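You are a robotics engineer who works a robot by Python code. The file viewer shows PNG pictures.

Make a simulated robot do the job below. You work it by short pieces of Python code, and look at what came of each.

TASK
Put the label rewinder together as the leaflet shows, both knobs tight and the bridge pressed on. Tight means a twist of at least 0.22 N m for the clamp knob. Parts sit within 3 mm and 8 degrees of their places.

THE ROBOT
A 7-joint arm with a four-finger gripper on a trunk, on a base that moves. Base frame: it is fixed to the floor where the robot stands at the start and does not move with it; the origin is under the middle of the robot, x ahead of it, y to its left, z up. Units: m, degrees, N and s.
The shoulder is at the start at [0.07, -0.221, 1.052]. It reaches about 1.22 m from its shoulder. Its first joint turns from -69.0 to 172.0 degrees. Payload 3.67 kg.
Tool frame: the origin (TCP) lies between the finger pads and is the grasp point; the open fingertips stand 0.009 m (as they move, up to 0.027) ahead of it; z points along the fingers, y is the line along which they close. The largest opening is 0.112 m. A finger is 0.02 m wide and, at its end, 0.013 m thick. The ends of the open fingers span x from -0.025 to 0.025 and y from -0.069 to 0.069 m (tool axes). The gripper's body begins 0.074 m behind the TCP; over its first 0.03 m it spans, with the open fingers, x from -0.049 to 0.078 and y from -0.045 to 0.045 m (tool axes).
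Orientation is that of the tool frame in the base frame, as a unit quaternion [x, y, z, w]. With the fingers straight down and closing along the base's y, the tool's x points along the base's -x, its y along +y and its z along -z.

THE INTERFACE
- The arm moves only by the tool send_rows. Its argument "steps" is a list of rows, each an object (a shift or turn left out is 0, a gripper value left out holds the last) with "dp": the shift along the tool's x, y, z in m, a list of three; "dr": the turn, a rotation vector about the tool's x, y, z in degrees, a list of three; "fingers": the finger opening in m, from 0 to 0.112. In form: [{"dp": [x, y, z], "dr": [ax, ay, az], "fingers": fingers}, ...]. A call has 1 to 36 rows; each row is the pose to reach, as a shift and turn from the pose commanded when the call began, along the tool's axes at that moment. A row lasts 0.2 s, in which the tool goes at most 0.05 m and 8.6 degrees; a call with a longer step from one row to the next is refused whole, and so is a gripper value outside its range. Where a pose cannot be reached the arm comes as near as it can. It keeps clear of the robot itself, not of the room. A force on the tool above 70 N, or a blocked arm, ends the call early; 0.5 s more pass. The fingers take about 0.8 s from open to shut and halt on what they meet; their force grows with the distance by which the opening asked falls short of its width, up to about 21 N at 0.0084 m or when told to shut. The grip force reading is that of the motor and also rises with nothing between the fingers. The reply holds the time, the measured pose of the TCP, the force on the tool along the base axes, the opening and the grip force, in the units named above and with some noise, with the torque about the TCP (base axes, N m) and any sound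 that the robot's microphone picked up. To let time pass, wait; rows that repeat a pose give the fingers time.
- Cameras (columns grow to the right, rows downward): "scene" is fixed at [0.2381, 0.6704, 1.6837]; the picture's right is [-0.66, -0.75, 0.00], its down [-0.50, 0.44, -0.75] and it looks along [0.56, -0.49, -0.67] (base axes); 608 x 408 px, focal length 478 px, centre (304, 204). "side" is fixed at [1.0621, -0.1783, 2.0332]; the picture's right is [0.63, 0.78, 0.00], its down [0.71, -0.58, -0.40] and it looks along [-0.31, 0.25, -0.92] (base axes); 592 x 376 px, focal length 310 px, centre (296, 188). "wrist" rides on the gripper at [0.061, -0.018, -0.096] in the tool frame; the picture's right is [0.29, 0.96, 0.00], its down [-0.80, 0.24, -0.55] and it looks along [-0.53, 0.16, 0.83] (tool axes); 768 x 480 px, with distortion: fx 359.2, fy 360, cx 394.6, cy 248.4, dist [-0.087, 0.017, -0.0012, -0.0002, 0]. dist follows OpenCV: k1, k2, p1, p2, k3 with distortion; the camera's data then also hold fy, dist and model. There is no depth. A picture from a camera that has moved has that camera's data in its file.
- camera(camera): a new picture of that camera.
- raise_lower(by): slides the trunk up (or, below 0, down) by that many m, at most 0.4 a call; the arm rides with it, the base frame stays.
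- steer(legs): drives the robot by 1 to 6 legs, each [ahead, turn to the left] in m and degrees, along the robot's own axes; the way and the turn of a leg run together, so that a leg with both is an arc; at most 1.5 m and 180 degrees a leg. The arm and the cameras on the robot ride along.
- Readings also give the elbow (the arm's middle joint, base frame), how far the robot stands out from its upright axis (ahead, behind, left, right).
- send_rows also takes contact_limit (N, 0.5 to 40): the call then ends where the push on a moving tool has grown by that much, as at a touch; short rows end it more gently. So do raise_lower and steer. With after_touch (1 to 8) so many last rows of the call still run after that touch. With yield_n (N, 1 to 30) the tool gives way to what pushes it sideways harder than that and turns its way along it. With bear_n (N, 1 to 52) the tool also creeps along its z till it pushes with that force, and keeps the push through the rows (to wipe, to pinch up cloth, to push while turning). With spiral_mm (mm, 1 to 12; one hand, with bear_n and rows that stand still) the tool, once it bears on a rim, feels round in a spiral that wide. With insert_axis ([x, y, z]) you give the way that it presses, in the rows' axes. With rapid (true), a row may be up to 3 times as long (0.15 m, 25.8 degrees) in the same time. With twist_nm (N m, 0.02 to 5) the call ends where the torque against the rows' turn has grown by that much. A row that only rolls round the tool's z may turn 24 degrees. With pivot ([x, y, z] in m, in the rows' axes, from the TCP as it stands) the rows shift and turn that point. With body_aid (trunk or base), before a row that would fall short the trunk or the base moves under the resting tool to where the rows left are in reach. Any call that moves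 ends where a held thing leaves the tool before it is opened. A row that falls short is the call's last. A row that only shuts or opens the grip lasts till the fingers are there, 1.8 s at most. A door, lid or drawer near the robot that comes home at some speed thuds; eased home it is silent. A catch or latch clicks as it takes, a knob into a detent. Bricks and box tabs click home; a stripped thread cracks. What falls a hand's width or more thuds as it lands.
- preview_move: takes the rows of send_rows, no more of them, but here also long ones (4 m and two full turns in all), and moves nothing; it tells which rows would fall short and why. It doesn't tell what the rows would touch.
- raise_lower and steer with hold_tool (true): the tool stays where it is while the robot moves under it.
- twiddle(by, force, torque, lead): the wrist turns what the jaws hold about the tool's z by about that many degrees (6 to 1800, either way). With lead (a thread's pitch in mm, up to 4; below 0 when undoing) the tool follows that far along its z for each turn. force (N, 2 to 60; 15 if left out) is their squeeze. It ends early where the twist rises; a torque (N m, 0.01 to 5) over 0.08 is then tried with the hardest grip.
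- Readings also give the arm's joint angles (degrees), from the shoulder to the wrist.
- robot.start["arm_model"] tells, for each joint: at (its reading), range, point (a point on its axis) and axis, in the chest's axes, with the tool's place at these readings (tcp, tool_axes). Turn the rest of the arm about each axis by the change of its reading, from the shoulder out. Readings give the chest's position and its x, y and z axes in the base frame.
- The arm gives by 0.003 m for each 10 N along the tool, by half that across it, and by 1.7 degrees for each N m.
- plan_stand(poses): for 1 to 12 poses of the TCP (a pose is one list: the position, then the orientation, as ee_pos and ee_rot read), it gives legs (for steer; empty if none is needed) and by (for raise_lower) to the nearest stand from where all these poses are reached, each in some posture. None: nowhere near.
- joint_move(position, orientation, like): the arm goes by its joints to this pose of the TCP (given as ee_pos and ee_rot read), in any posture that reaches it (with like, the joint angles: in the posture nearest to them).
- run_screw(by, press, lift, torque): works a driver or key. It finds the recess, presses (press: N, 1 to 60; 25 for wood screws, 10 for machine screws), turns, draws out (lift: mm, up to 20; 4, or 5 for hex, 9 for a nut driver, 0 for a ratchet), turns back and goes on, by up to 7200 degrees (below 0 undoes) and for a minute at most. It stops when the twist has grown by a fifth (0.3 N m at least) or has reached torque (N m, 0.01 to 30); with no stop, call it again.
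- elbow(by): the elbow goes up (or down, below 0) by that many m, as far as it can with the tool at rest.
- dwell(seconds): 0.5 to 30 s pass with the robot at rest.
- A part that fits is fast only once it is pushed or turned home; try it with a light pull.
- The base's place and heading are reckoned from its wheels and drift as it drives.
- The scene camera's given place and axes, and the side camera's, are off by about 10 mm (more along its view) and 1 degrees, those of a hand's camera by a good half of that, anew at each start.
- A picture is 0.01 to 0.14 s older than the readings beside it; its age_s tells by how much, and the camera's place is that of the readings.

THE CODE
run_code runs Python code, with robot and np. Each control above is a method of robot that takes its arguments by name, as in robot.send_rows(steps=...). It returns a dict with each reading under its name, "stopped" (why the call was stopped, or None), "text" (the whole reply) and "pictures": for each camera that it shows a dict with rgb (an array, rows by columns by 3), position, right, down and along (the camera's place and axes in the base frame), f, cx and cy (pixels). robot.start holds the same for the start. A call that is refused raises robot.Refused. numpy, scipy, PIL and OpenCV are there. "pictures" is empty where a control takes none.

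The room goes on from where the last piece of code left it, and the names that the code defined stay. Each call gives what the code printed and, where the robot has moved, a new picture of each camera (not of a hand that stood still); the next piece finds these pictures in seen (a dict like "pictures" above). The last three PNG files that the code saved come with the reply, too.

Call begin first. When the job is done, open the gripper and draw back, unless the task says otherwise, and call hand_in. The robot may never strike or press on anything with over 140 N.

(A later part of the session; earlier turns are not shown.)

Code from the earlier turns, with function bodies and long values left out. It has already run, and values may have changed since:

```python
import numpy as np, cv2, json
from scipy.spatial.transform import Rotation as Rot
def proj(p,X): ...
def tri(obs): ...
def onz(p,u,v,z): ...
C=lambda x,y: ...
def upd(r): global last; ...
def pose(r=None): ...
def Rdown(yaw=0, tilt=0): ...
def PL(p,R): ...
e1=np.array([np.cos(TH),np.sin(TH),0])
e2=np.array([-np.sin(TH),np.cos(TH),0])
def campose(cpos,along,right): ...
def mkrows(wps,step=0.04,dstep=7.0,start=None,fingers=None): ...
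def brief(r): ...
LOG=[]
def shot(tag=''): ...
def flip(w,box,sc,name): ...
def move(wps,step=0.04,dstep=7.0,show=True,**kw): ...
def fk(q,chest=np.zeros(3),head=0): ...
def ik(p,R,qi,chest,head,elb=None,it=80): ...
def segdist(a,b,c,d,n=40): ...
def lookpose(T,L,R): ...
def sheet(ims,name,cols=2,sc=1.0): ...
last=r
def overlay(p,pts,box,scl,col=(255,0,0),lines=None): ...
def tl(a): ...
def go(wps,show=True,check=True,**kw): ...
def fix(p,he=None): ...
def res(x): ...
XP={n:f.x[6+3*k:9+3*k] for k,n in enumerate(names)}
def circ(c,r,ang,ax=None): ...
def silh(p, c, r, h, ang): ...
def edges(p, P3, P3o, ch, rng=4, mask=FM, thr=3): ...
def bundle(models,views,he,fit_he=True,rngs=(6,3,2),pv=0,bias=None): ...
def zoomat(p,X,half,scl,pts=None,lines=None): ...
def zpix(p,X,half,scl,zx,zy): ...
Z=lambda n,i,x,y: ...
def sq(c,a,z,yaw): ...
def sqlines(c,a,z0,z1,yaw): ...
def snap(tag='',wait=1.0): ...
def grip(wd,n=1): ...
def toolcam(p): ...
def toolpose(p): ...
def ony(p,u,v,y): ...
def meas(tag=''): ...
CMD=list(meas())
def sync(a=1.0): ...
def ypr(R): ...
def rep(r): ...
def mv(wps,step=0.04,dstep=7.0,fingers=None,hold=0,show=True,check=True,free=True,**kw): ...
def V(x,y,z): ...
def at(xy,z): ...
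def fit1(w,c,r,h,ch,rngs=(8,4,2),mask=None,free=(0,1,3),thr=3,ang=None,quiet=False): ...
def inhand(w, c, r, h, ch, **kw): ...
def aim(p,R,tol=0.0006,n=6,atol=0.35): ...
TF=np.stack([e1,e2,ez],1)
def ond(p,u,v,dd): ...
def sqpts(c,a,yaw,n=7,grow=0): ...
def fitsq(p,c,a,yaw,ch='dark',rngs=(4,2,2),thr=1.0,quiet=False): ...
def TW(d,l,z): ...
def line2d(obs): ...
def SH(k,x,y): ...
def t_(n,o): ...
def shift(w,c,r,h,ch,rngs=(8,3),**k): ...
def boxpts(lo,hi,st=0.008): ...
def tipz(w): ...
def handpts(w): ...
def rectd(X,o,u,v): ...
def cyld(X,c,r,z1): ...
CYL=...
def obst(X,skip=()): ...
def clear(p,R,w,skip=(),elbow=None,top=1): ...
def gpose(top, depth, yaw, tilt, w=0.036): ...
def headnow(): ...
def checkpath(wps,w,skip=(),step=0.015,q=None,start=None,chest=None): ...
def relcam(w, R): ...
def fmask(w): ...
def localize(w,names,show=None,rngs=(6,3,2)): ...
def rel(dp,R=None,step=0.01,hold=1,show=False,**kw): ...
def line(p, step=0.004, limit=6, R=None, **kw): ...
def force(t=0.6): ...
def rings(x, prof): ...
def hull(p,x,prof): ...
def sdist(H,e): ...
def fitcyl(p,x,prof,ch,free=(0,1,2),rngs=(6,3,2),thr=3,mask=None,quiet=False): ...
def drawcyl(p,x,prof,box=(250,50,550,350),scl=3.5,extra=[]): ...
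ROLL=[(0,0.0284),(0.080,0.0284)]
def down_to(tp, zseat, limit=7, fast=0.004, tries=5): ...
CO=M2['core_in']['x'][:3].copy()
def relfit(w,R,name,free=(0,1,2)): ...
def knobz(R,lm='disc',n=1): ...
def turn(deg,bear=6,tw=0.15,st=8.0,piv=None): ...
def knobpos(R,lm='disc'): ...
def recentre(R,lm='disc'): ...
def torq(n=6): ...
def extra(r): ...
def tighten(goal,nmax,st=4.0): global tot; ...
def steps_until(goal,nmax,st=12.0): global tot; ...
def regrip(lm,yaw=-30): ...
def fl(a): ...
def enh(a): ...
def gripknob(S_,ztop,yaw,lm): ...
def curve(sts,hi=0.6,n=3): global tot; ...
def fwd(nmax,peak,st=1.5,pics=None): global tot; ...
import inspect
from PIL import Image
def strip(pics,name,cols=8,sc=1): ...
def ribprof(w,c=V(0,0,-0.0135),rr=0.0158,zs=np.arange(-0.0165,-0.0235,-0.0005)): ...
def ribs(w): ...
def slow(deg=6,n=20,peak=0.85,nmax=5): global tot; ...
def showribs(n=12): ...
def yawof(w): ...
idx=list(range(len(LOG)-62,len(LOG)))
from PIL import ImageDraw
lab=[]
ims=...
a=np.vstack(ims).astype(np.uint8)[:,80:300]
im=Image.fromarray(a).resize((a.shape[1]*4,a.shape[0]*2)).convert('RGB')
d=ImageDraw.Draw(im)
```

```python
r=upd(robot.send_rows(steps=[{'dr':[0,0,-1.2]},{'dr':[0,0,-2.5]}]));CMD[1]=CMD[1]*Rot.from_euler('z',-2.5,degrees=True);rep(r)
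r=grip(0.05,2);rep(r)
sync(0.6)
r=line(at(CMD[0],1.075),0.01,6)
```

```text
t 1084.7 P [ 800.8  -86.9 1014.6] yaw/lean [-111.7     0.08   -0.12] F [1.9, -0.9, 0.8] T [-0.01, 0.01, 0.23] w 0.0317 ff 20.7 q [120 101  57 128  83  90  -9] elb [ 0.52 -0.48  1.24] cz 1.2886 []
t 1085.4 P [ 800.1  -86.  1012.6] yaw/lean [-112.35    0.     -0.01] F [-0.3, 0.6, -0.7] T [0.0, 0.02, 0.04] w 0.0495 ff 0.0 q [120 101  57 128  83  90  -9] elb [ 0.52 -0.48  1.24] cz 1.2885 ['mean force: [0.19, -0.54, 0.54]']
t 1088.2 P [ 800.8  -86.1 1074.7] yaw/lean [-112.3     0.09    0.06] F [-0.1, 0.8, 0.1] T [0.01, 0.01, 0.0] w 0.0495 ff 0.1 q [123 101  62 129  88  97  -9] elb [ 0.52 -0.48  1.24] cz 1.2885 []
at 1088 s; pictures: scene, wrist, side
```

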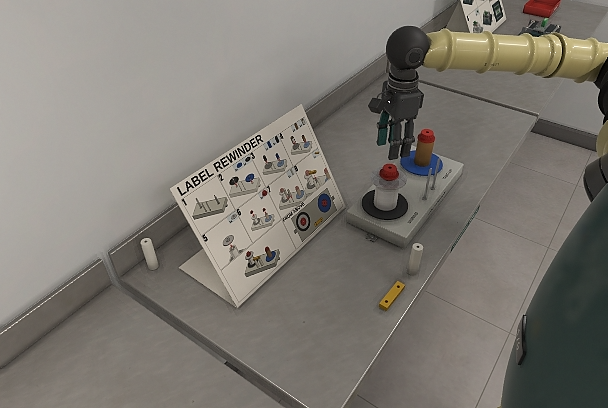

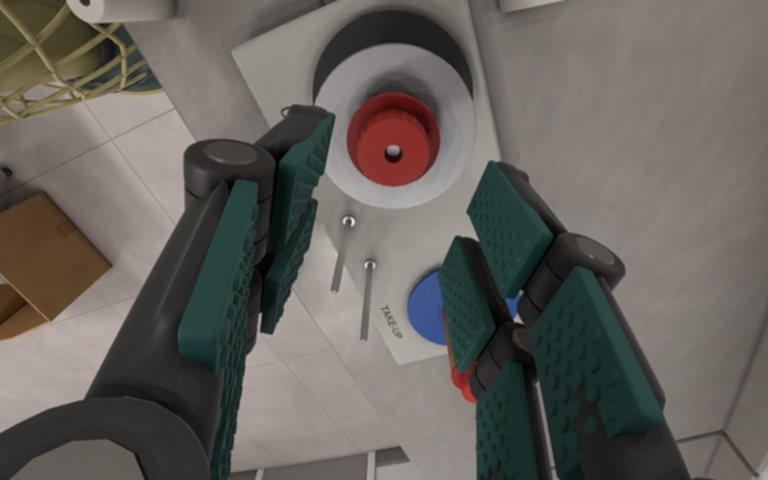

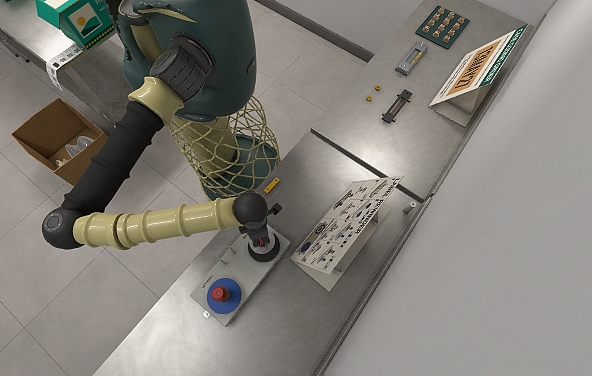

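```python
PM=0.5*(XP['pin1']+XP['pin2'])
sync(0.6)
PV=[]
for yaw,off in [(-166,V(0,0,0)),(-121,V(0,0,0)),(-76,V(0,0,0)),(-31,V(0,0,0)),(14,V(0,0,0))]:
    R=Rdown(yaw);p=at(PM,1.045)+off
    checkpath([(p,R)],0.09)
```

```text
seg [ 0.69  -0.374  1.045] min 41 ('knob1', 'finger') end [(53, 'pin2', 'finger'), (53, 'pin1', 'finger'), (53, 'knob1', 'finger')] q [122. 118.  66. 129.  82. 103.  29.] elb [ 0.39 -0.5   1.16] 0.0
seg [ 0.69  -0.374  1.045] min 50 ('knob1', 'finger') end [(55, 'pin2', 'finger'), (55, 'pin1', 'finger'), (62, 'knob2', 'finger')] q [121. 118.  67. 129.  82. 103. -16.] elb [ 0.39 -0.51  1.17] 0.0
seg [ 0.69  -0.374  1.045] min 47 ('knob1', 'finger') end [(65, 'pin2', 'finger'), (65, 'pin1', 'finger'), (67, 'knob1', 'finger')] q [121. 118.  67. 129.  82. 102. -61.] elb [ 0.39 -0.51  1.17] 0.0
seg [ 0.69  -0.374  1.045] min 36 ('knob1', 'finger') end [(53, 'knob1', 'finger'), (55, 'pin1', 'finger'), (55, 'pin2', 'finger')] q [ 120.  117.   68.  129.   83.  102. -105.] elb [ 0.39 -0.51  1.17] 0.0
seg [ 0.69  -0.374  1.045] min 36 ('knob1', 'finger') end [(53, 'pin2', 'finger'), (53, 'pin1', 'finger'), (53, 'knob1', 'finger')] q [ 119.  117.   68.  129.   83.  101. -150.] elb [ 0.39 -0.51  1.18] 0.0
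at 1088 s; pictures: none, as the robot has not moved
```

```python
PV=[]
for yaw in [-166,-121,-76,-31,14]:
    R=Rdown(yaw);p=at(PM,1.035 if yaw!=-166 else 1.06)
    mv((p,R),step=0.025,dstep=7,hold=1,fingers=0.09,show=False)
    if yaw==-166: mv((at(PM,1.035),R),step=0.025,hold=1,show=False)
    w=snap(wait=0.7);PV.append(w)
rep(last)
sheet([overlay(w,None,(150,0,650,400),1.4,lines=[[at(XP[k],0.876),at(XP[k],0.975)] for k in('pin1','pin2')]) if 0 else overlay(fix(w),[at(XP[k],z) for k in('pin1','pin2') for z in(0.876,0.975)],(150,0,650,400),1.3) for w in PV],'pins.png',cols=3)
```

```text
t 1102.4 P [ 755.8 -208.7 1036.6] yaw/lean [13.81  0.11  0.1 ] F [0.8, 0.1, 0.3] T [0.01, 0.01, 0.0] w 0.0894 ff 0.0 q [ 110  116   73  129   84   96 -150] elb [ 0.38 -0.52  1.21] cz 1.2867 ['mean force: [-0.18, -0.08, -0.14]']
at 1102 s; pictures: scene, wrist, side, pins.png
```

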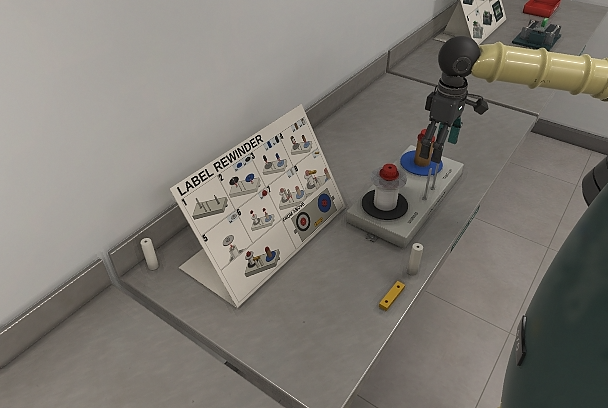

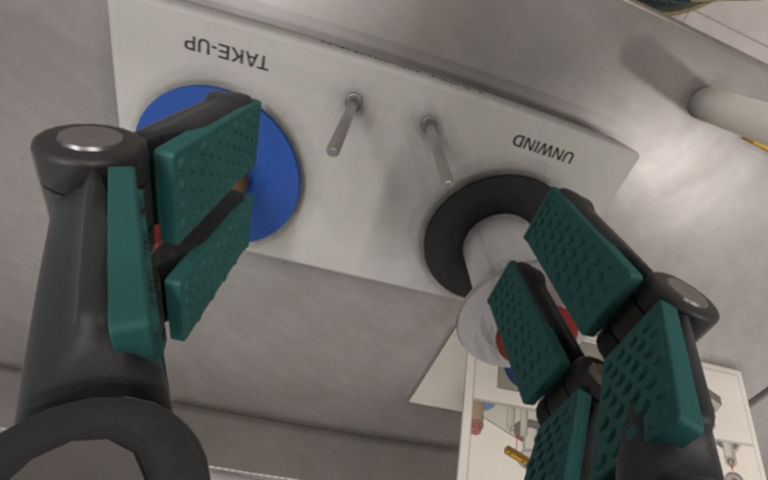

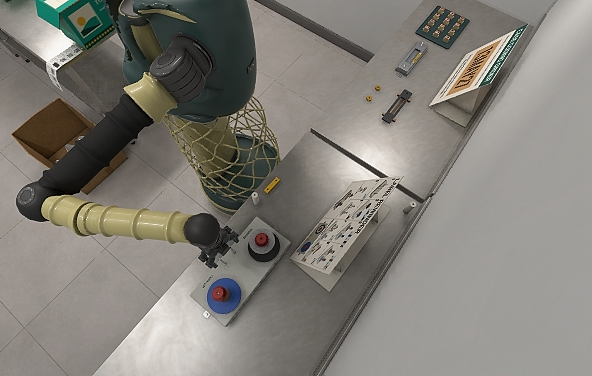

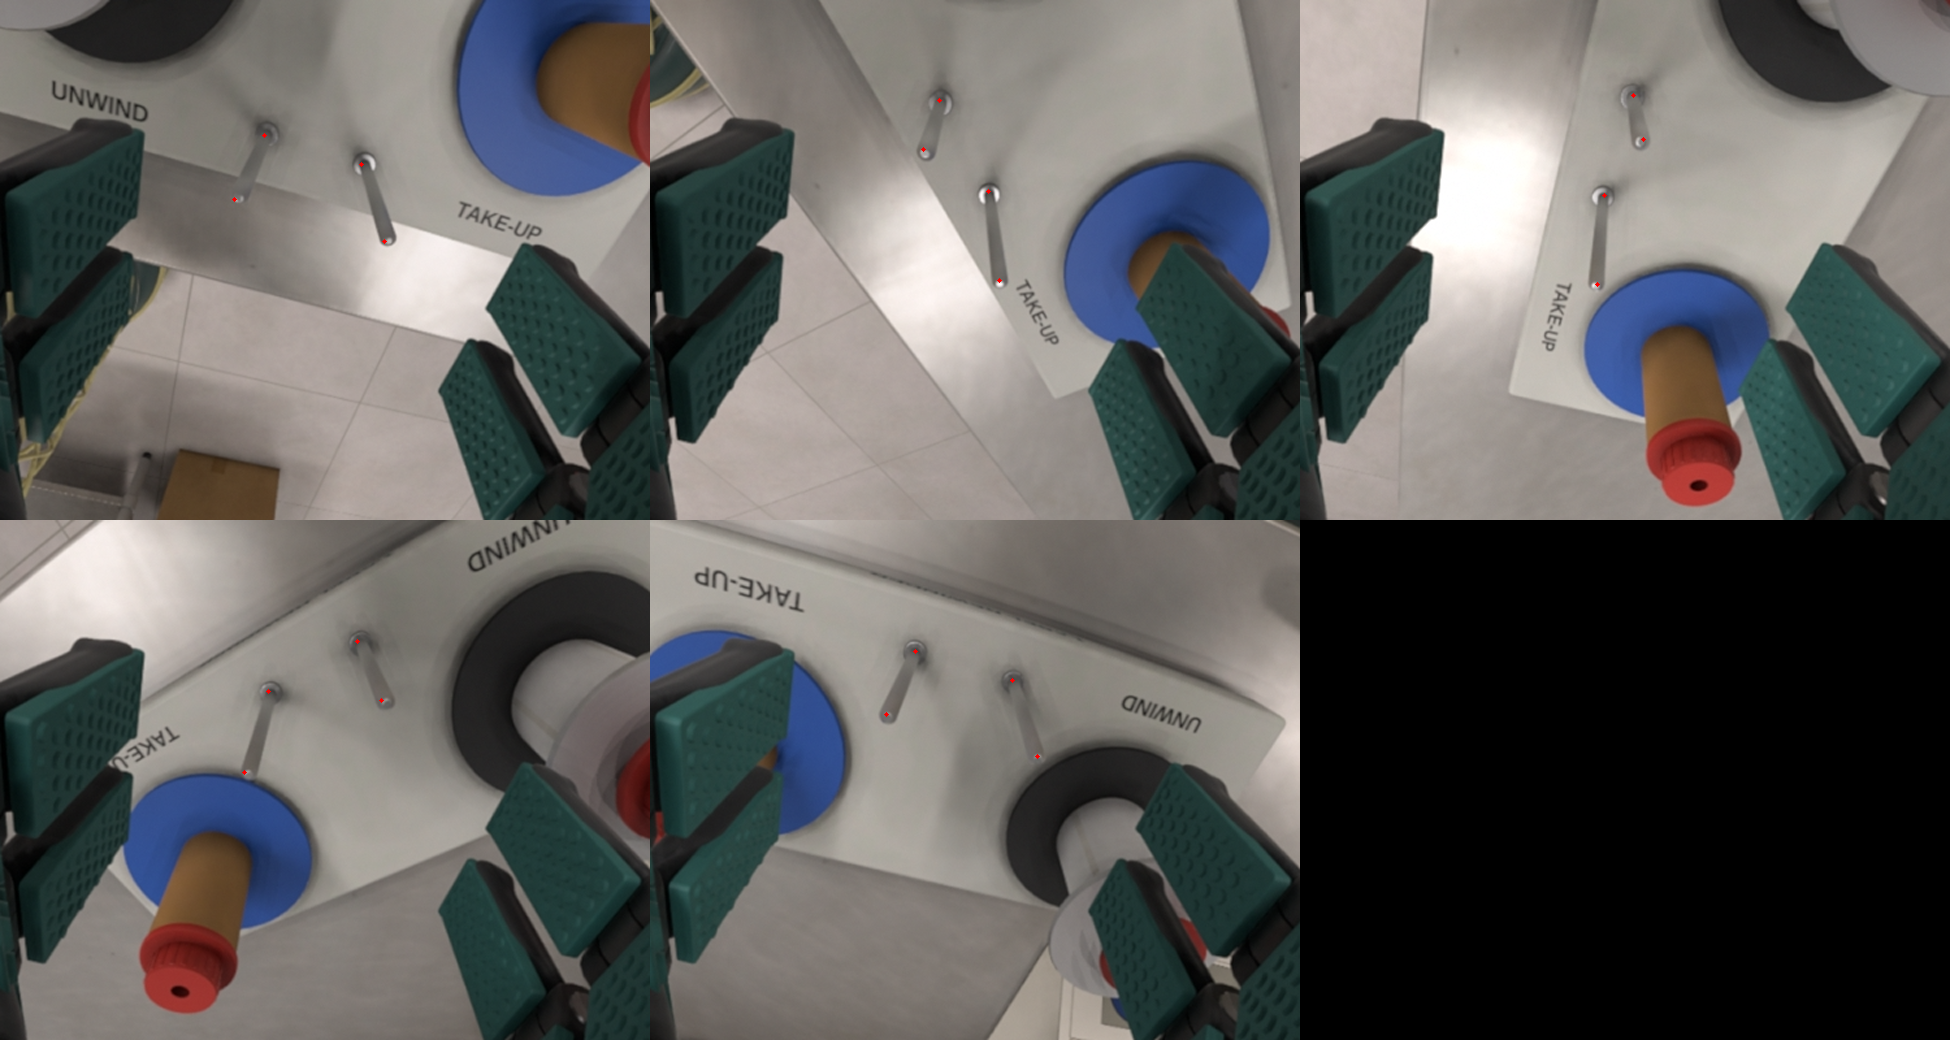

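```python
def loccam(w,names):
    P_,R_=localize(w,names);q=relcam(w,R_);q['position']=q['position']+P_;return fix(q)
PC=[loccam(w,['fl1','fl2']) for w in PV]
ims=[]
for q in PC:
    for k in('pin1','pin2'):
        ims.append(zoomat(q,at(XP[k],0.94),50,3.8,pts=[at(XP[k],z) for z in(0.876,0.975)]))
sheet(ims,'pins.png',cols=5)
```

```text
loc [ 755.7 -209.4 1035.3] [-165.89    0.11    0.05] corr [-1.8  1.3 -0.2] [-0.27  0.02  0.05] [('fl1', 19, 0.11), ('fl2', 35, 0.12)]
loc [ 755.9 -207.3 1035.9] [-120.9    -0.09   -0.19] corr [-0.9  1.3 -0.2] [-0.06 -0.    0.  ] [('fl2', 54, 0.1)]
loc [ 755.8 -209.1 1033.8] [-76.14  -0.18  -0.19] corr [ 0.   1.  -0.6] [-0.21 -0.07 -0.22] [('fl1', 20, 0.2), ('fl2', 54, 0.37)]
loc [ 754.3 -209.1 1034. ] [-31.02   0.52   0.07] corr [-2.1 -1.5 -1.8] [ 0.02 -0.4  -0.02] [('fl1', 44, 0.22), ('fl2', 59, 0.31)]
loc [ 753.6 -208.4 1034.4] [13.63  0.8  -0.1 ] corr [-2.2  0.3 -2.3] [-0.2  -0.69 -0.18] [('fl1', 38, 0.14), ('fl2', 40, 0.22)]
at 1102 s; pictures: pins.png
```

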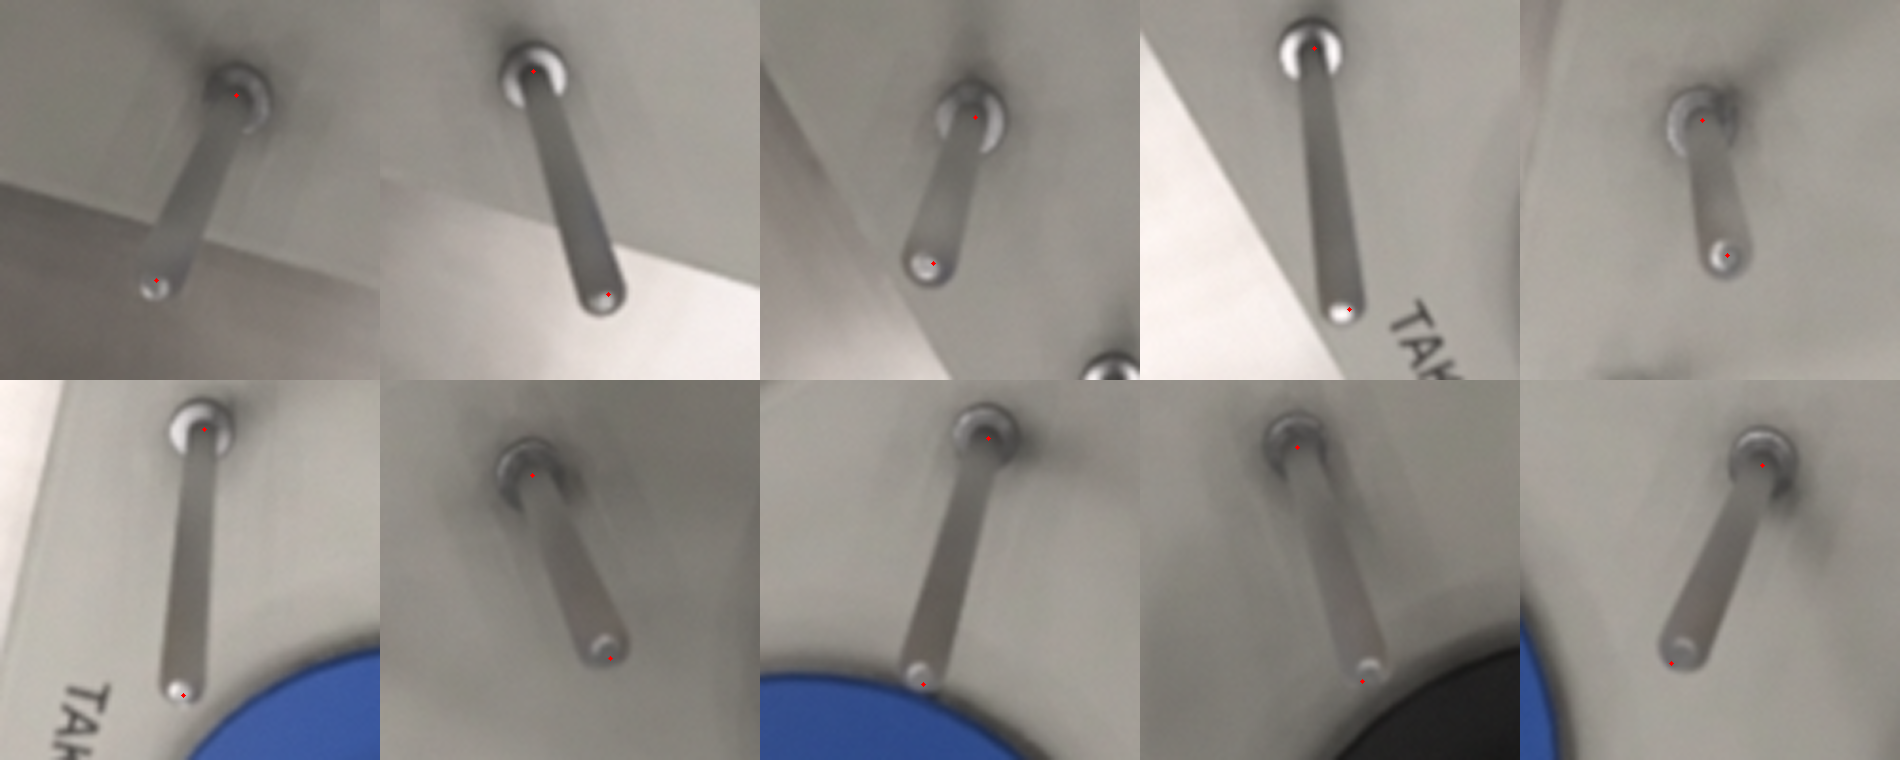

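```python
tips=[((154,288),(156,280)),((603,300),(608,294)),((926,267),(933,263)),((1341,312),(1349,309)),((1725,257),(1727,255)),((180,693),(183,695)),((605,650),(610,658)),((920,677),(923,684)),((1370,671),(1362,681)),((1683,653),(1671,663))]
cols=[((237,98),(237,96)),((533,76),(533,71)),((971,120),(975,117)),((1311,52),(1314,48)),((1702,124),(1702,120)),((202,432),(204,429)),((531,476),(532,475)),((985,440),(988,438)),((1296,447),(1297,447)),((1763,463),(1762,465))]
for j,k in enumerate(('pin1','pin2')):
    for nm,dat,z in(('tip',tips,0.975),('col',cols,0.876)):
        uv=[proj(PC[i],at(XP[k],z))[0]+(np.array(dat[2*i+j][0])-dat[2*i+j][1])/3.8 for i in range(5)]
        for cams in(PC,[fix(w) for w in PV]):
            X,e=tri([(cams[i],*uv[i]) for i in range(5)]);print(k,nm,np.round(X*1000,1),np.round(np.array(e)*1000,1))
```

```text
pin1 tip [ 748.8 -184.2  975. ] [0.1 0.  0.8 0.2 0.7]
pin1 tip [ 750.1 -184.4  977. ] [1.3 0.7 1.  1.5 0.6]
pin1 col [ 749.5 -184.3  877.3] [0.2 0.5 0.4 0.  0.2]
pin1 col [ 750.4 -184.3  878.3] [1.3 1.  1.  1.5 0.5]
pin2 tip [ 761.3 -234.5  975.2] [0.2 0.2 0.5 0.2 0.8]
pin2 tip [ 762.6 -234.5  976.8] [1.2 0.7 1.1 1.3 0.4]
pin2 col [ 761.8 -234.9  877.8] [0.1 0.2 0.2 0.3 0.3]
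pin2 col [ 762.8 -234.9  878.5] [1.1 0.8 1.  1.2 0.7]
at 1102 s; pictures: none, as the robot has not moved
```

```python
PIN={'pin1':V(0.7496,-0.1843,0.976),'pin2':V(0.7621,-0.2347,0.976)}
for k in PIN: CYL[k]=(PIN[k],0.003,0.977)
CYL['roller2']=(XP['roller2'],0.011,0.92)
r=upd(robot.raise_lower(by=0.1));rep(r);sync()
R=Rdown(13)
wps=[(TW(0.77,-0.25,1.12),R),(TW(0.79,0.0,1.12),R),(TW(0.80,0.30,1.10),R),(TW(1.02,0.30,1.02),Rdown(13,8))]
checkpath(wps,0.05)
print(robot.preview_move(steps=mkrows(wps,0.04,7,start=tuple(CMD)))['text'])
```

```text
t 1104.2 P [ 757.1 -208.5 1134.1] yaw/lean [13.75 -0.08 -0.  ] F [0.3, 0.4, -0.9] T [-0.01, -0.01, 0.0] w 0.0894 ff 0.1 q [ 109  116   73  129   84   96 -150] elb [ 0.38 -0.51  1.31] cz 1.3862 []
seg [ 0.77 -0.25  1.12] min 94 ('knob1', 'finger') end [(94, 'knob1', 'finger'), (102, 'sp1', 'finger'), (126, 'disc', 'finger')] q [ 109.   98.   66.  128.   85.   88. -132.] elb [ 0.54 -0.47  1.36] 0.0
seg [ 0.79 -0.    1.12] min 94 ('knob1', 'finger') end [(168, 'leaflet', 'finger'), (182, 'gusset', 'finger'), (220, 'disc', 'finger')] q [ 106.   67.   66.  129.   89.   79. -102.] elb [ 0.74 -0.29  1.44] 0.0
seg [0.8 0.3 1.1] min 160 ('leaflet', 'finger') end [(174, 'leaflet', 'finger'), (223, 'gusset', 'finger'), (235, 'table', 'finger')] q [ 99.  30.  71. 111.  93.  74. -85.] elb [0.82 0.02 1.45] 0.0
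seg [1.02 0.3  1.02] min 68 ('leaflet', 'link') end [(69, 'leaflet', 'link'), (105, 'roller2', 'finger'), (108, 'wall', 'box')] q [  93.   26.   69.   83.   87.   68. -105.] elb [0.82 0.07 1.4 ] 0.0
every row is in reach
at 1104 s; pictures: scene, wrist, side
```

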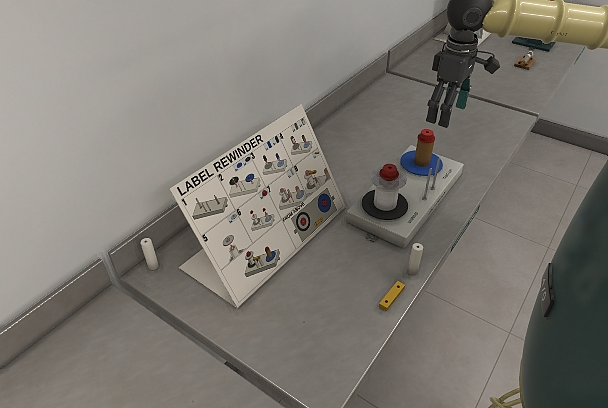

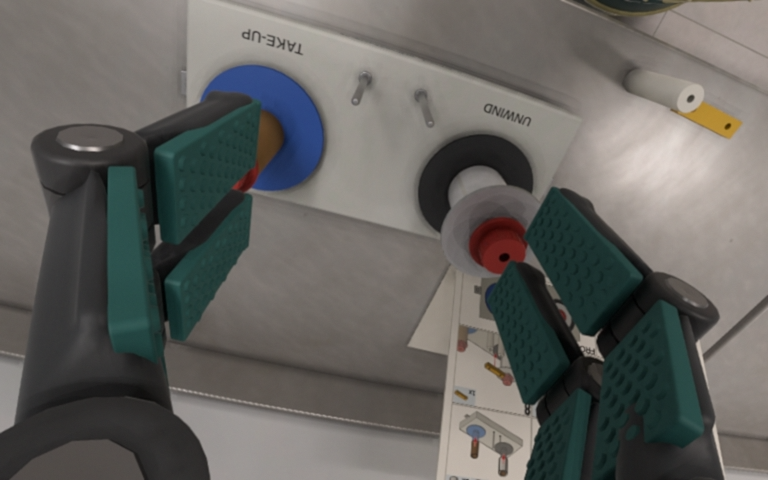

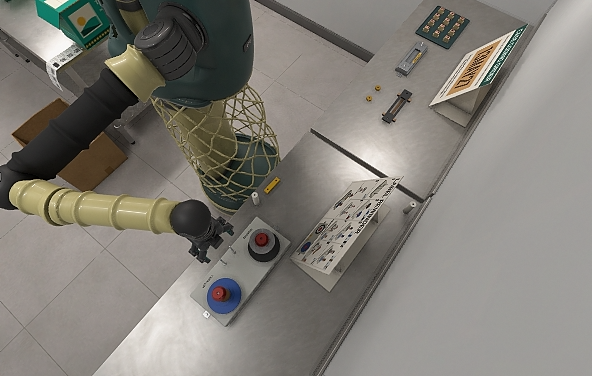

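```python
mv(wps[:2],step=0.03,fingers=0.05,hold=1)
wl1=snap(wait=0.5)
mv(wps[2],step=0.03,hold=1)
checkpath([wps[3]],0.05)
mv(wps[3],step=0.02,hold=1)
w=snap(wait=0.7);R2V=[w]
Image.fromarray(wl1['rgb'][::-1,::-1]).resize((1536,960),Image.LANCZOS).save('lf.png')
```

```text
t 1108.0 P [ 767.   177.5 1121.4] yaw/lean [13.26 -0.01  0.08] F [0.1, 0.8, -0.7] T [0.01, 0.0, -0.04] w 0.0494 ff 0.0 q [ 105   67   66  129   88   78 -102] elb [ 0.74 -0.29  1.44] cz 1.393 []
t 1111.5 P [ 710.   470.5 1100.5] yaw/lean [13.21 -0.13 -0.16] F [0.3, 0.1, -0.6] T [-0.02, -0.02, 0.0] w 0.0494 ff 0.1 q [100  30  70 111  93  73 -85] elb [0.82 0.02 1.46] cz 1.3885 []
seg [1.02 0.3  1.02] min 68 ('leaflet', 'link') end [(69, 'leaflet', 'link'), (105, 'roller2', 'finger'), (108, 'wall', 'box')] q [  93.   26.   68.   83.   88.   67. -105.] elb [0.82 0.07 1.4 ] 0.0
t 1114.6 P [ 926.7  520.4 1020.4] yaw/lean [12.96  7.52  1.69] F [0.2, -0.5, -0.2] T [-0.01, 0.0, 0.0] w 0.0494 ff 0.0 q [  94   26   68   83   88   68 -105] elb [0.82 0.07 1.4 ] cz 1.3851 []
at 1115 s; pictures: scene, wrist, side, lf.png
```

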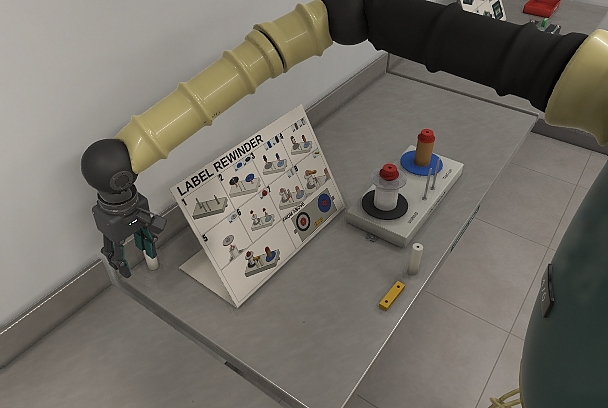

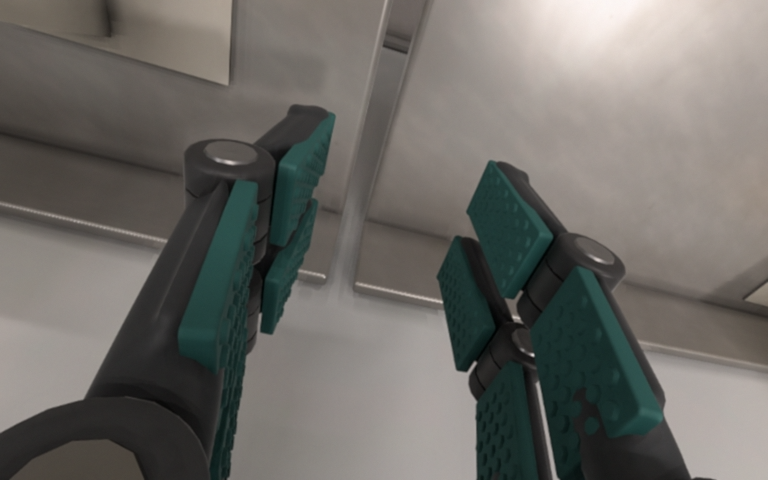

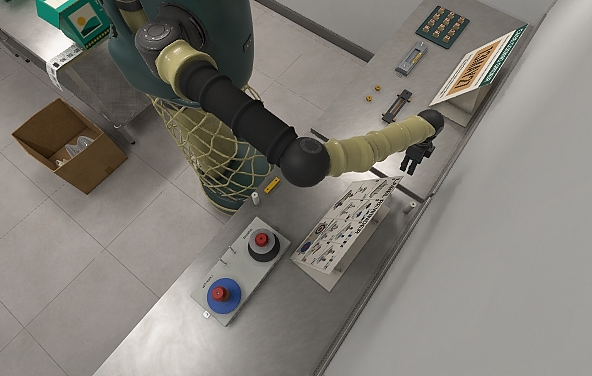

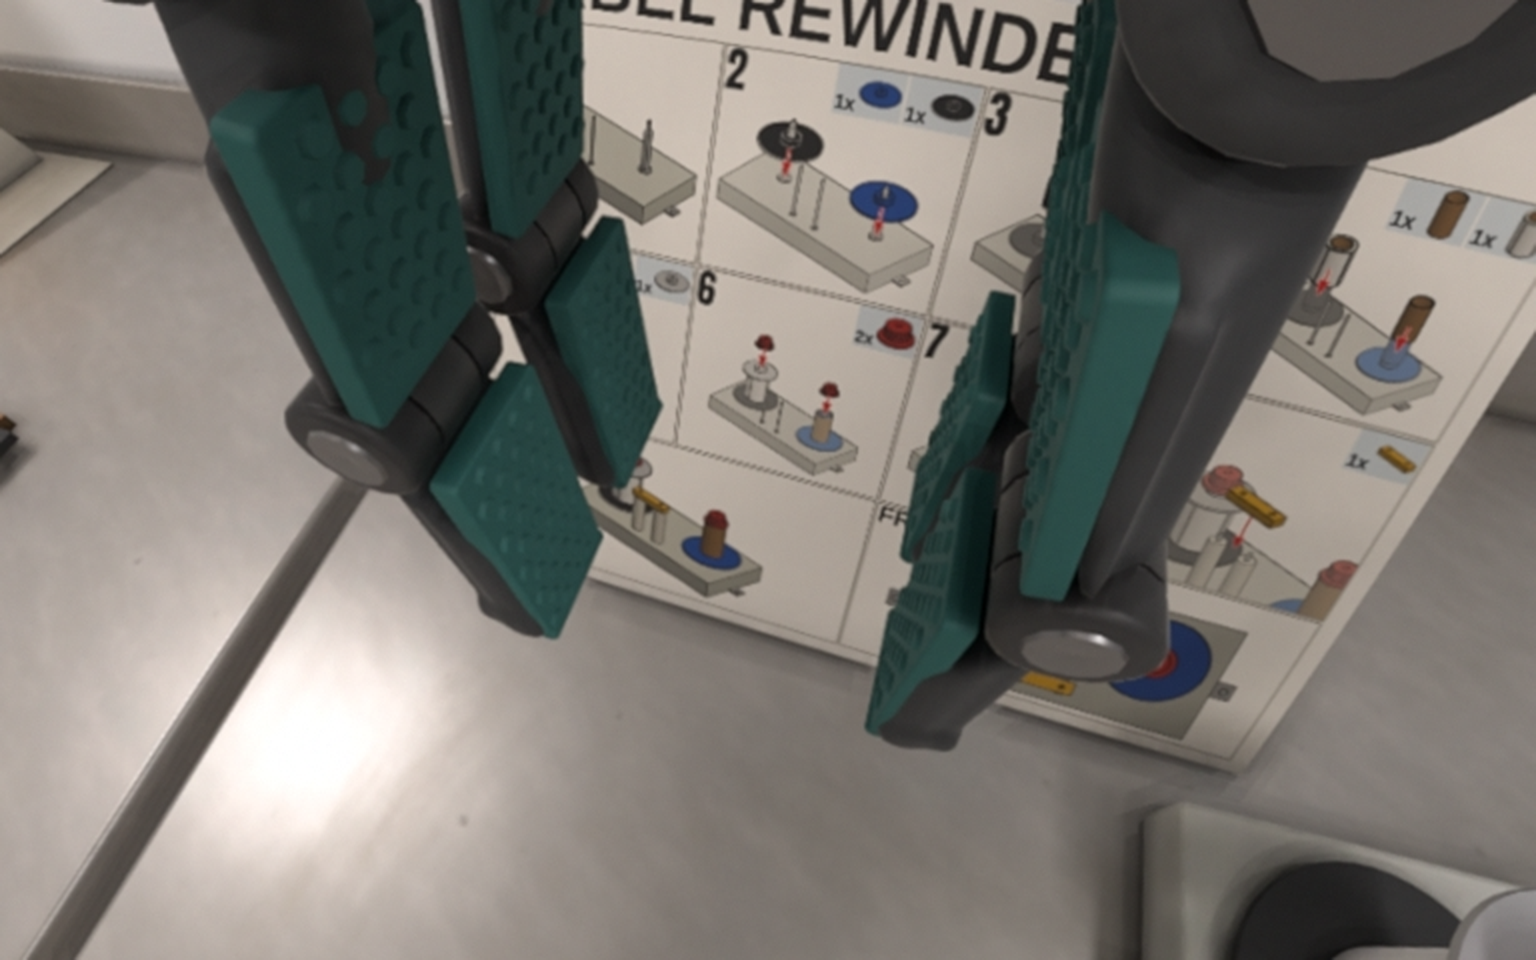

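```python
top=at(XP['roller2'],0.9194);print(top@TF)
for tilt in(5,7,10):
    pg,Rg=gpose(top,0.030,13,tilt,0.036)
    up=pg-Rg.apply([0,0,0.05])
    print('tilt',tilt,np.round(pg@TF,4))
    checkpath([(TW(1.09,0.28,0.99),Rg),(up,Rg),(pg,Rg)],0.04,skip=('roller2',))
```

```text
[1.1149 0.2134 0.9194]
tilt 5 [1.1138 0.2134 0.9164]
seg [1.09 0.28 0.99] min 33 ('wall', 'box') end [(33, 'wall', 'box'), (59, 'leaflet', 'cam'), (65, 'lip', 'finger')] q [  89.   23.   69.   68.   93.   68. -118.] elb [0.82 0.09 1.37] 0.0
seg [1.109 0.213 0.966] min 5 ('leaflet', 'cam') end [(5, 'leaflet', 'cam'), (14, 'wall', 'box'), (34, 'lip', 'finger')] q [  88.   28.   69.   69.   92.   66. -122.] elb [0.82 0.05 1.36] 0.0
seg [1.114 0.213 0.916] min 9 ('wall', 'box') end [(9, 'wall', 'box'), (14, 'lip', 'finger'), (24, 'leaflet', 'forearm')] q [  85.   26.   68.   65.   92.   63. -123.] elb [0.82 0.06 1.33] 0.0
tilt 7 [1.1134 0.2134 0.9163]
seg [1.09 0.28 0.99] min 36 ('wall', 'box') end [(36, 'wall', 'box'), (58, 'leaflet', 'body'), (65, 'lip', 'finger')] q [  90.   24.   69.   70.   91.   67. -116.] elb [0.82 0.09 1.37] 0.0
seg [1.107 0.213 0.966] min 2 ('leaflet', 'cam') end [(2, 'leaflet', 'cam'), (19, 'wall', 'box'), (35, 'lip', 'finger')] q [  89.   28.   68.   71.   90.   65. -119.] elb [0.82 0.04 1.36] 0.0
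seg [1.113 0.213 0.916] min 11 ('leaflet', 'cam') end [(13, 'wall', 'box'), (14, 'lip', 'finger'), (20, 'leaflet', 'forearm')] q [  85.   27.   67.   66.   90.   62. -121.] elb [0.82 0.06 1.33] 0.0
tilt 10 [1.1128 0.2134 0.9162]
seg [1.09 0.28 0.99] min 41 ('wall', 'box') end [(41, 'wall', 'box'), (55, 'leaflet', 'body'), (65, 'lip', 'finger')] q [  90.   24.   68.   72.   88.   65. -113.] elb [0.82 0.08 1.37] 0.0
seg [1.104 0.213 0.965] min 1 ('leaflet', 'cam') end [(1, 'leaflet', 'cam'), (27, 'wall', 'box'), (37, 'lip', 'finger')] q [  89.   29.   67.   73.   87.   63. -116.] elb [0.82 0.03 1.37] 0.0
seg [1.113 0.213 0.916] min 7 ('leaflet', 'cam') end [(13, 'lip', 'finger'), (14, 'leaflet', 'forearm'), (18, 'wall', 'box')] q [  86.   27.   66.   69.   86.   60. -118.] elb [0.82 0.05 1.34] 0.0
at 1115 s; pictures: none, as the robot has not moved
```

```python
def Rlean(yaw,td,tl=0):
    # fingers lean td degrees toward the wall and tl toward the left
    return Rot.from_rotvec(np.radians(-td)*e2+np.radians(tl)*e1)*Rdown(yaw)
def gp2(top,depth,R,w=0.036):
    g=np.array(top)-[0,0,depth/2];return g-R.apply([0,0,tipz(w)-depth/2])
res=[]
q_=np.array(last['joint angles'],float)
for yaw in(-90,-77,-60,-45,-30,-15,-5,3,13):
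    for td in(3,5,7):
        for tl in(0,-3):
            R=Rlean(yaw,td,tl);pg=gp2(top,0.030,R);cs=[]
            for dz in(0,0.02,0.04):
                p=pg-R.apply([0,0,dz]);q,e,pts=ik(p,R,q_,last['chest position'],headnow(),it=30);cs.append(clear(p,R,0.036,('roller2',),elbow=pts[3]))
            res.append((round(min(cs)[0]*1000),yaw,td,tl,[(round(c[0]*1000),c[1],c[2]) for c in cs]))
for r_ in sorted(res,reverse=True)[:16]:print(r_)
```

```text
(9, 13, 5, 0, [(9, 'wall', 'box'), (11, 'wall', 'box'), (11, 'leaflet', 'cam')])
(9, 13, 5, -3, [(9, 'wall', 'box'), (11, 'wall', 'box'), (10, 'leaflet', 'cam')])
(8, 3, 7, 0, [(8, 'wall', 'box'), (11, 'wall', 'box'), (8, 'leaflet', 'cam')])
(8, 3, 7, -3, [(8, 'wall', 'box'), (11, 'wall', 'box'), (13, 'wall', 'box')])
(8, -77, 7, 0, [(8, 'lip', 'finger'), (10, 'lip', 'finger'), (19, 'wall', 'link')])
(8, -77, 5, 0, [(8, 'lip', 'finger'), (10, 'lip', 'finger'), (16, 'wall', 'link')])
(8, -77, 5, -3, [(8, 'lip', 'finger'), (10, 'lip', 'finger'), (16, 'wall', 'link')])
(8, -77, 3, 0, [(8, 'lip', 'finger'), (9, 'lip', 'finger'), (12, 'wall', 'body')])
(8, -77, 3, -3, [(8, 'lip', 'finger'), (9, 'lip', 'finger'), (12, 'wall', 'body')])
(7, 13, 7, 0, [(13, 'wall', 'box'), (15, 'wall', 'box'), (7, 'leaflet', 'cam')])
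(7, 13, 7, -3, [(13, 'wall', 'box'), (15, 'wall', 'box'), (7, 'leaflet', 'cam')])
(7, -77, 7, -3, [(7, 'lip', 'finger'), (10, 'lip', 'finger'), (19, 'wall', 'link')])
(6, 13, 3, 0, [(6, 'wall', 'box'), (7, 'wall', 'box'), (8, 'wall', 'box')])
(6, 13, 3, -3, [(6, 'wall', 'box'), (7, 'wall', 'box'), (8, 'wall', 'box')])
(5, 3, 5, 0, [(5, 'wall', 'box'), (7, 'wall', 'box'), (8, 'wall', 'box')])
(5, 3, 5, -3, [(5, 'wall', 'box'), (7, 'wall', 'box'), (8, 'wall', 'box')])
at 1115 s; pictures: none, as the robot has not moved
```

```python
wv=[(TW(1.05,0.30,0.99),Rlean(-32,8)),(TW(1.085,0.275,0.975),Rlean(-77,8))]
checkpath(wv,0.05)
wv2=[(TW(1.06,0.28,0.975),Rlean(-20,8)),(TW(1.07,0.245,0.965),Rlean(13,5))]
checkpath(wv2,0.05,start=wv[-1])
for p,R in wv+wv2:
    q=relcam(R2V[0],R);q['position']=q['position']+p;print(np.round(proj(fix(q),[top,at(top,0.836)])))
```

```text
seg [1.05 0.3  0.99] min 64 ('leaflet', 'body') end [(65, 'leaflet', 'body'), (67, 'wall', 'finger'), (81, 'lip', 'finger')] q [ 91.  24.  68.  76.  88.  66. -64.] elb [0.82 0.08 1.38] 0.0
seg [1.085 0.275 0.975] min 36 ('wall', 'link') end [(36, 'wall', 'link'), (41, 'roller2', 'finger'), (46, 'leaflet', 'box')] q [ 89.  24.  69.  71.  88.  66. -24.] elb [0.82 0.08 1.36] 0.0
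seg [1.06  0.28  0.975] min 37 ('wall', 'link') end [(48, 'leaflet', 'body'), (52, 'roller2', 'finger'), (59, 'wall', 'box')] q [ 90.  25.  68.  75.  88.  65. -78.] elb [0.82 0.07 1.37] 0.0
seg [1.07  0.245 0.965] min 19 ('leaflet', 'body') end [(19, 'leaflet', 'body'), (22, 'roller2', 'finger'), (53, 'wall', 'box')] q [  89.   27.   68.   74.   91.   66. -115.] elb [0.82 0.05 1.36] 0.0
[[311. 296.]
 [322. 216.]]
[[400. 286.]
 [382. 208.]]
[[299. 280.]
 [317. 194.]]
[[300. 240.]
 [330. 161.]]
at 1115 s; pictures: none, as the robot has not moved
```

```python
R2V=[]
for i,(p,R) in enumerate(wv+wv2):
    if i<3: mv((p,R),step=0.015,dstep=6,hold=1,show=False)
    else:
        r=line(p,0.008,4,R=R);assert not r['stopped']
    R2V.append(snap(wait=0.7))
sheet([zoomat(fix(w),at(top,0.885),80,3,pts=[top,at(top,0.836)]) for w in R2V],'r2.png',cols=4)
```

```text
t 1126.0 P [986.7 479.1 964.7] yaw/lean [12.95  4.83  1.6 ] F [0.2, 0.4, 0.0] T [0.01, -0.01, 0.02] w 0.0494 ff 0.1 q [  89   27   67   74   91   65 -115] elb [0.82 0.05 1.37] cz 1.3874 []
at 1127 s; pictures: scene, wrist, side, r2.png
```

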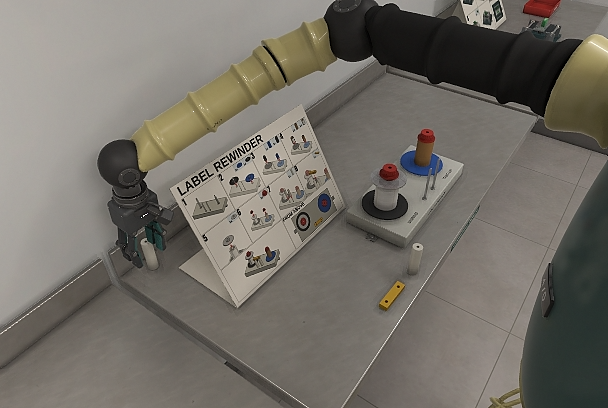

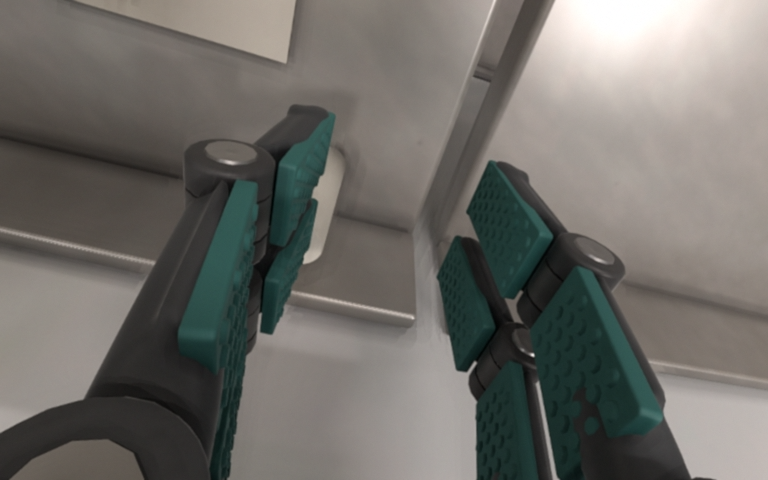

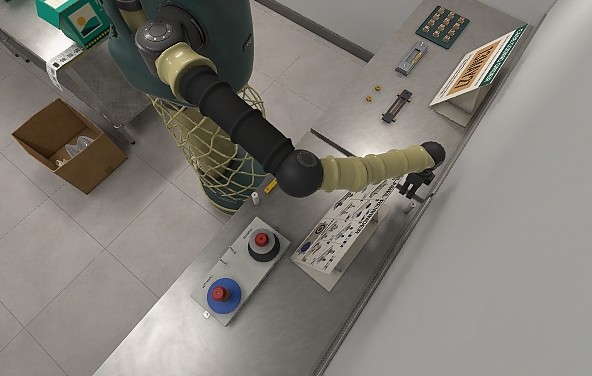

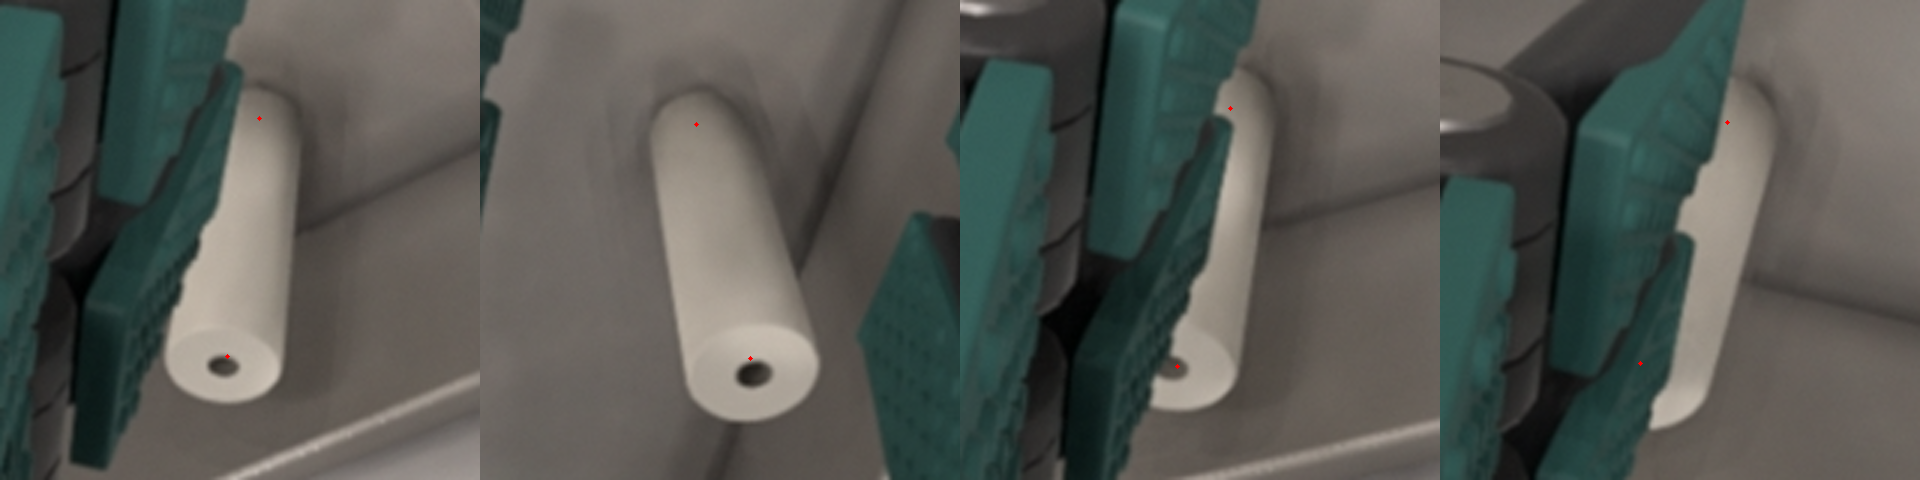

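```python
print(CO,ROLL)
RP=[(0.011,0.0),(0.011,-0.0834)]
try:
    print(rings(np.r_[top,0,0],RP)[:2])
except Exception as e: print(e)
hs=[]
for w,(u,u0) in zip(R2V[:3],[((223,366),(227,356)),((754,374),(750,358)),((1172,368),(1177,366))]):
    q=fix(w);hs.append((q,*(proj(q,top)[0]+(np.array(u)-u0)/3)))
print(tri(hs),[np.round(onz(*h,0.9194)*1000,1) for h in hs])
```

```text
[0.5891 0.2266 0.9168] [(0, 0.0284), (0.08, 0.0284)]
[[1.0383 0.4587 0.9084]
 [1.0383 0.4587 0.9084]]
(array([1.0398, 0.457 , 0.9199]), [0.0004007606115276197, 0.0009155697251200879, 0.0012225303708081484]) [array([1040.9,  456.7,  919.4]), array([1040.9,  455.7,  919.4]), array([1038.7,  457.7,  919.4])]
at 1127 s; pictures: none, as the robot has not moved
```

```python
RP=[(0,0.011),(0.0834,0.011)]
x=fitcyl(fix(R2V[1]),V(1.0403,0.4565,0.9194),RP,'light',mask=fmask(R2V[1]))
top=V(1.040,0.4567,0.9194);print(top@TF);CYL['roller2']=(top,0.011,0.92)
Rg=Rlean(13,5);pg=gp2(top,0.030,Rg);pre=pg-Rg.apply([0,0,0.042])
p1=pre+0.03*e2-0.004*e1
checkpath([(p1,Rg),(pre,Rg)],0.04)
grip(0.04,2)
r=line(p1,0.006,3,R=Rg);assert not r['stopped']
r=line(pre,0.004,2.5,R=Rg)
w=snap(wait=0.7)
xr=fitcyl(fix(relcam(w,Rg)),top-CMD[0],RP,'light',mask=fmask(w));print('expected',np.round((top-CMD[0])*1000,1))
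h=fit1(relcam(w,Rg),xr[:3],0.003,0,'dark',free=(0,1,3))
Image.fromarray(drawcyl(fix(relcam(w,Rg)),xr,RP)).save('r2.png')
```

```text
cyl [1038.67  457.04  922.4 ] lean [0. 0.] n 101 inl 72
[1.1161 0.211  0.9194]
seg [1.107 0.241 0.958] min 11 ('roller2', 'finger') end [(11, 'roller2', 'finger'), (16, 'wall', 'box'), (22, 'leaflet', 'cam')] q [  87.   25.   68.   66.   93.   66. -121.] elb [0.82 0.07 1.35] 0.0
seg [1.111 0.211 0.958] min 11 ('leaflet', 'cam') end [(11, 'leaflet', 'cam'), (12, 'wall', 'box'), (15, 'roller2', 'finger')] q [  88.   28.   68.   68.   93.   65. -122.] elb [0.82 0.05 1.35] 0.0
t 1129.4 P [1024.7  484.8  957.2] yaw/lean [12.86  4.77  1.46] F [0.1, -0.2, 1.4] T [-0.03, 0.01, 0.04] w 0.0399 ff 0.0 q [  88   25   68   67   93   65 -121] elb [0.82 0.07 1.35] cz 1.3874 []
t 1131.6 P [1034.5  454.8  959.1] yaw/lean [12.81  4.79  1.48] F [0.7, 0.1, 0.1] T [-0.01, -0.04, -0.03] w 0.0399 ff 0.1 q [  88   28   68   68   93   65 -122] elb [0.82 0.05 1.36] cz 1.3874 []
cyl [ -1.09  -1.   -29.51] lean [0. 0.] n 132 inl 111
expected [  4.6   1.1 -38.8]
fit [ -0.64  -0.69 -29.51   3.01] n 72 inl 72
at 1132 s; pictures: scene, wrist, side, r2.png
```

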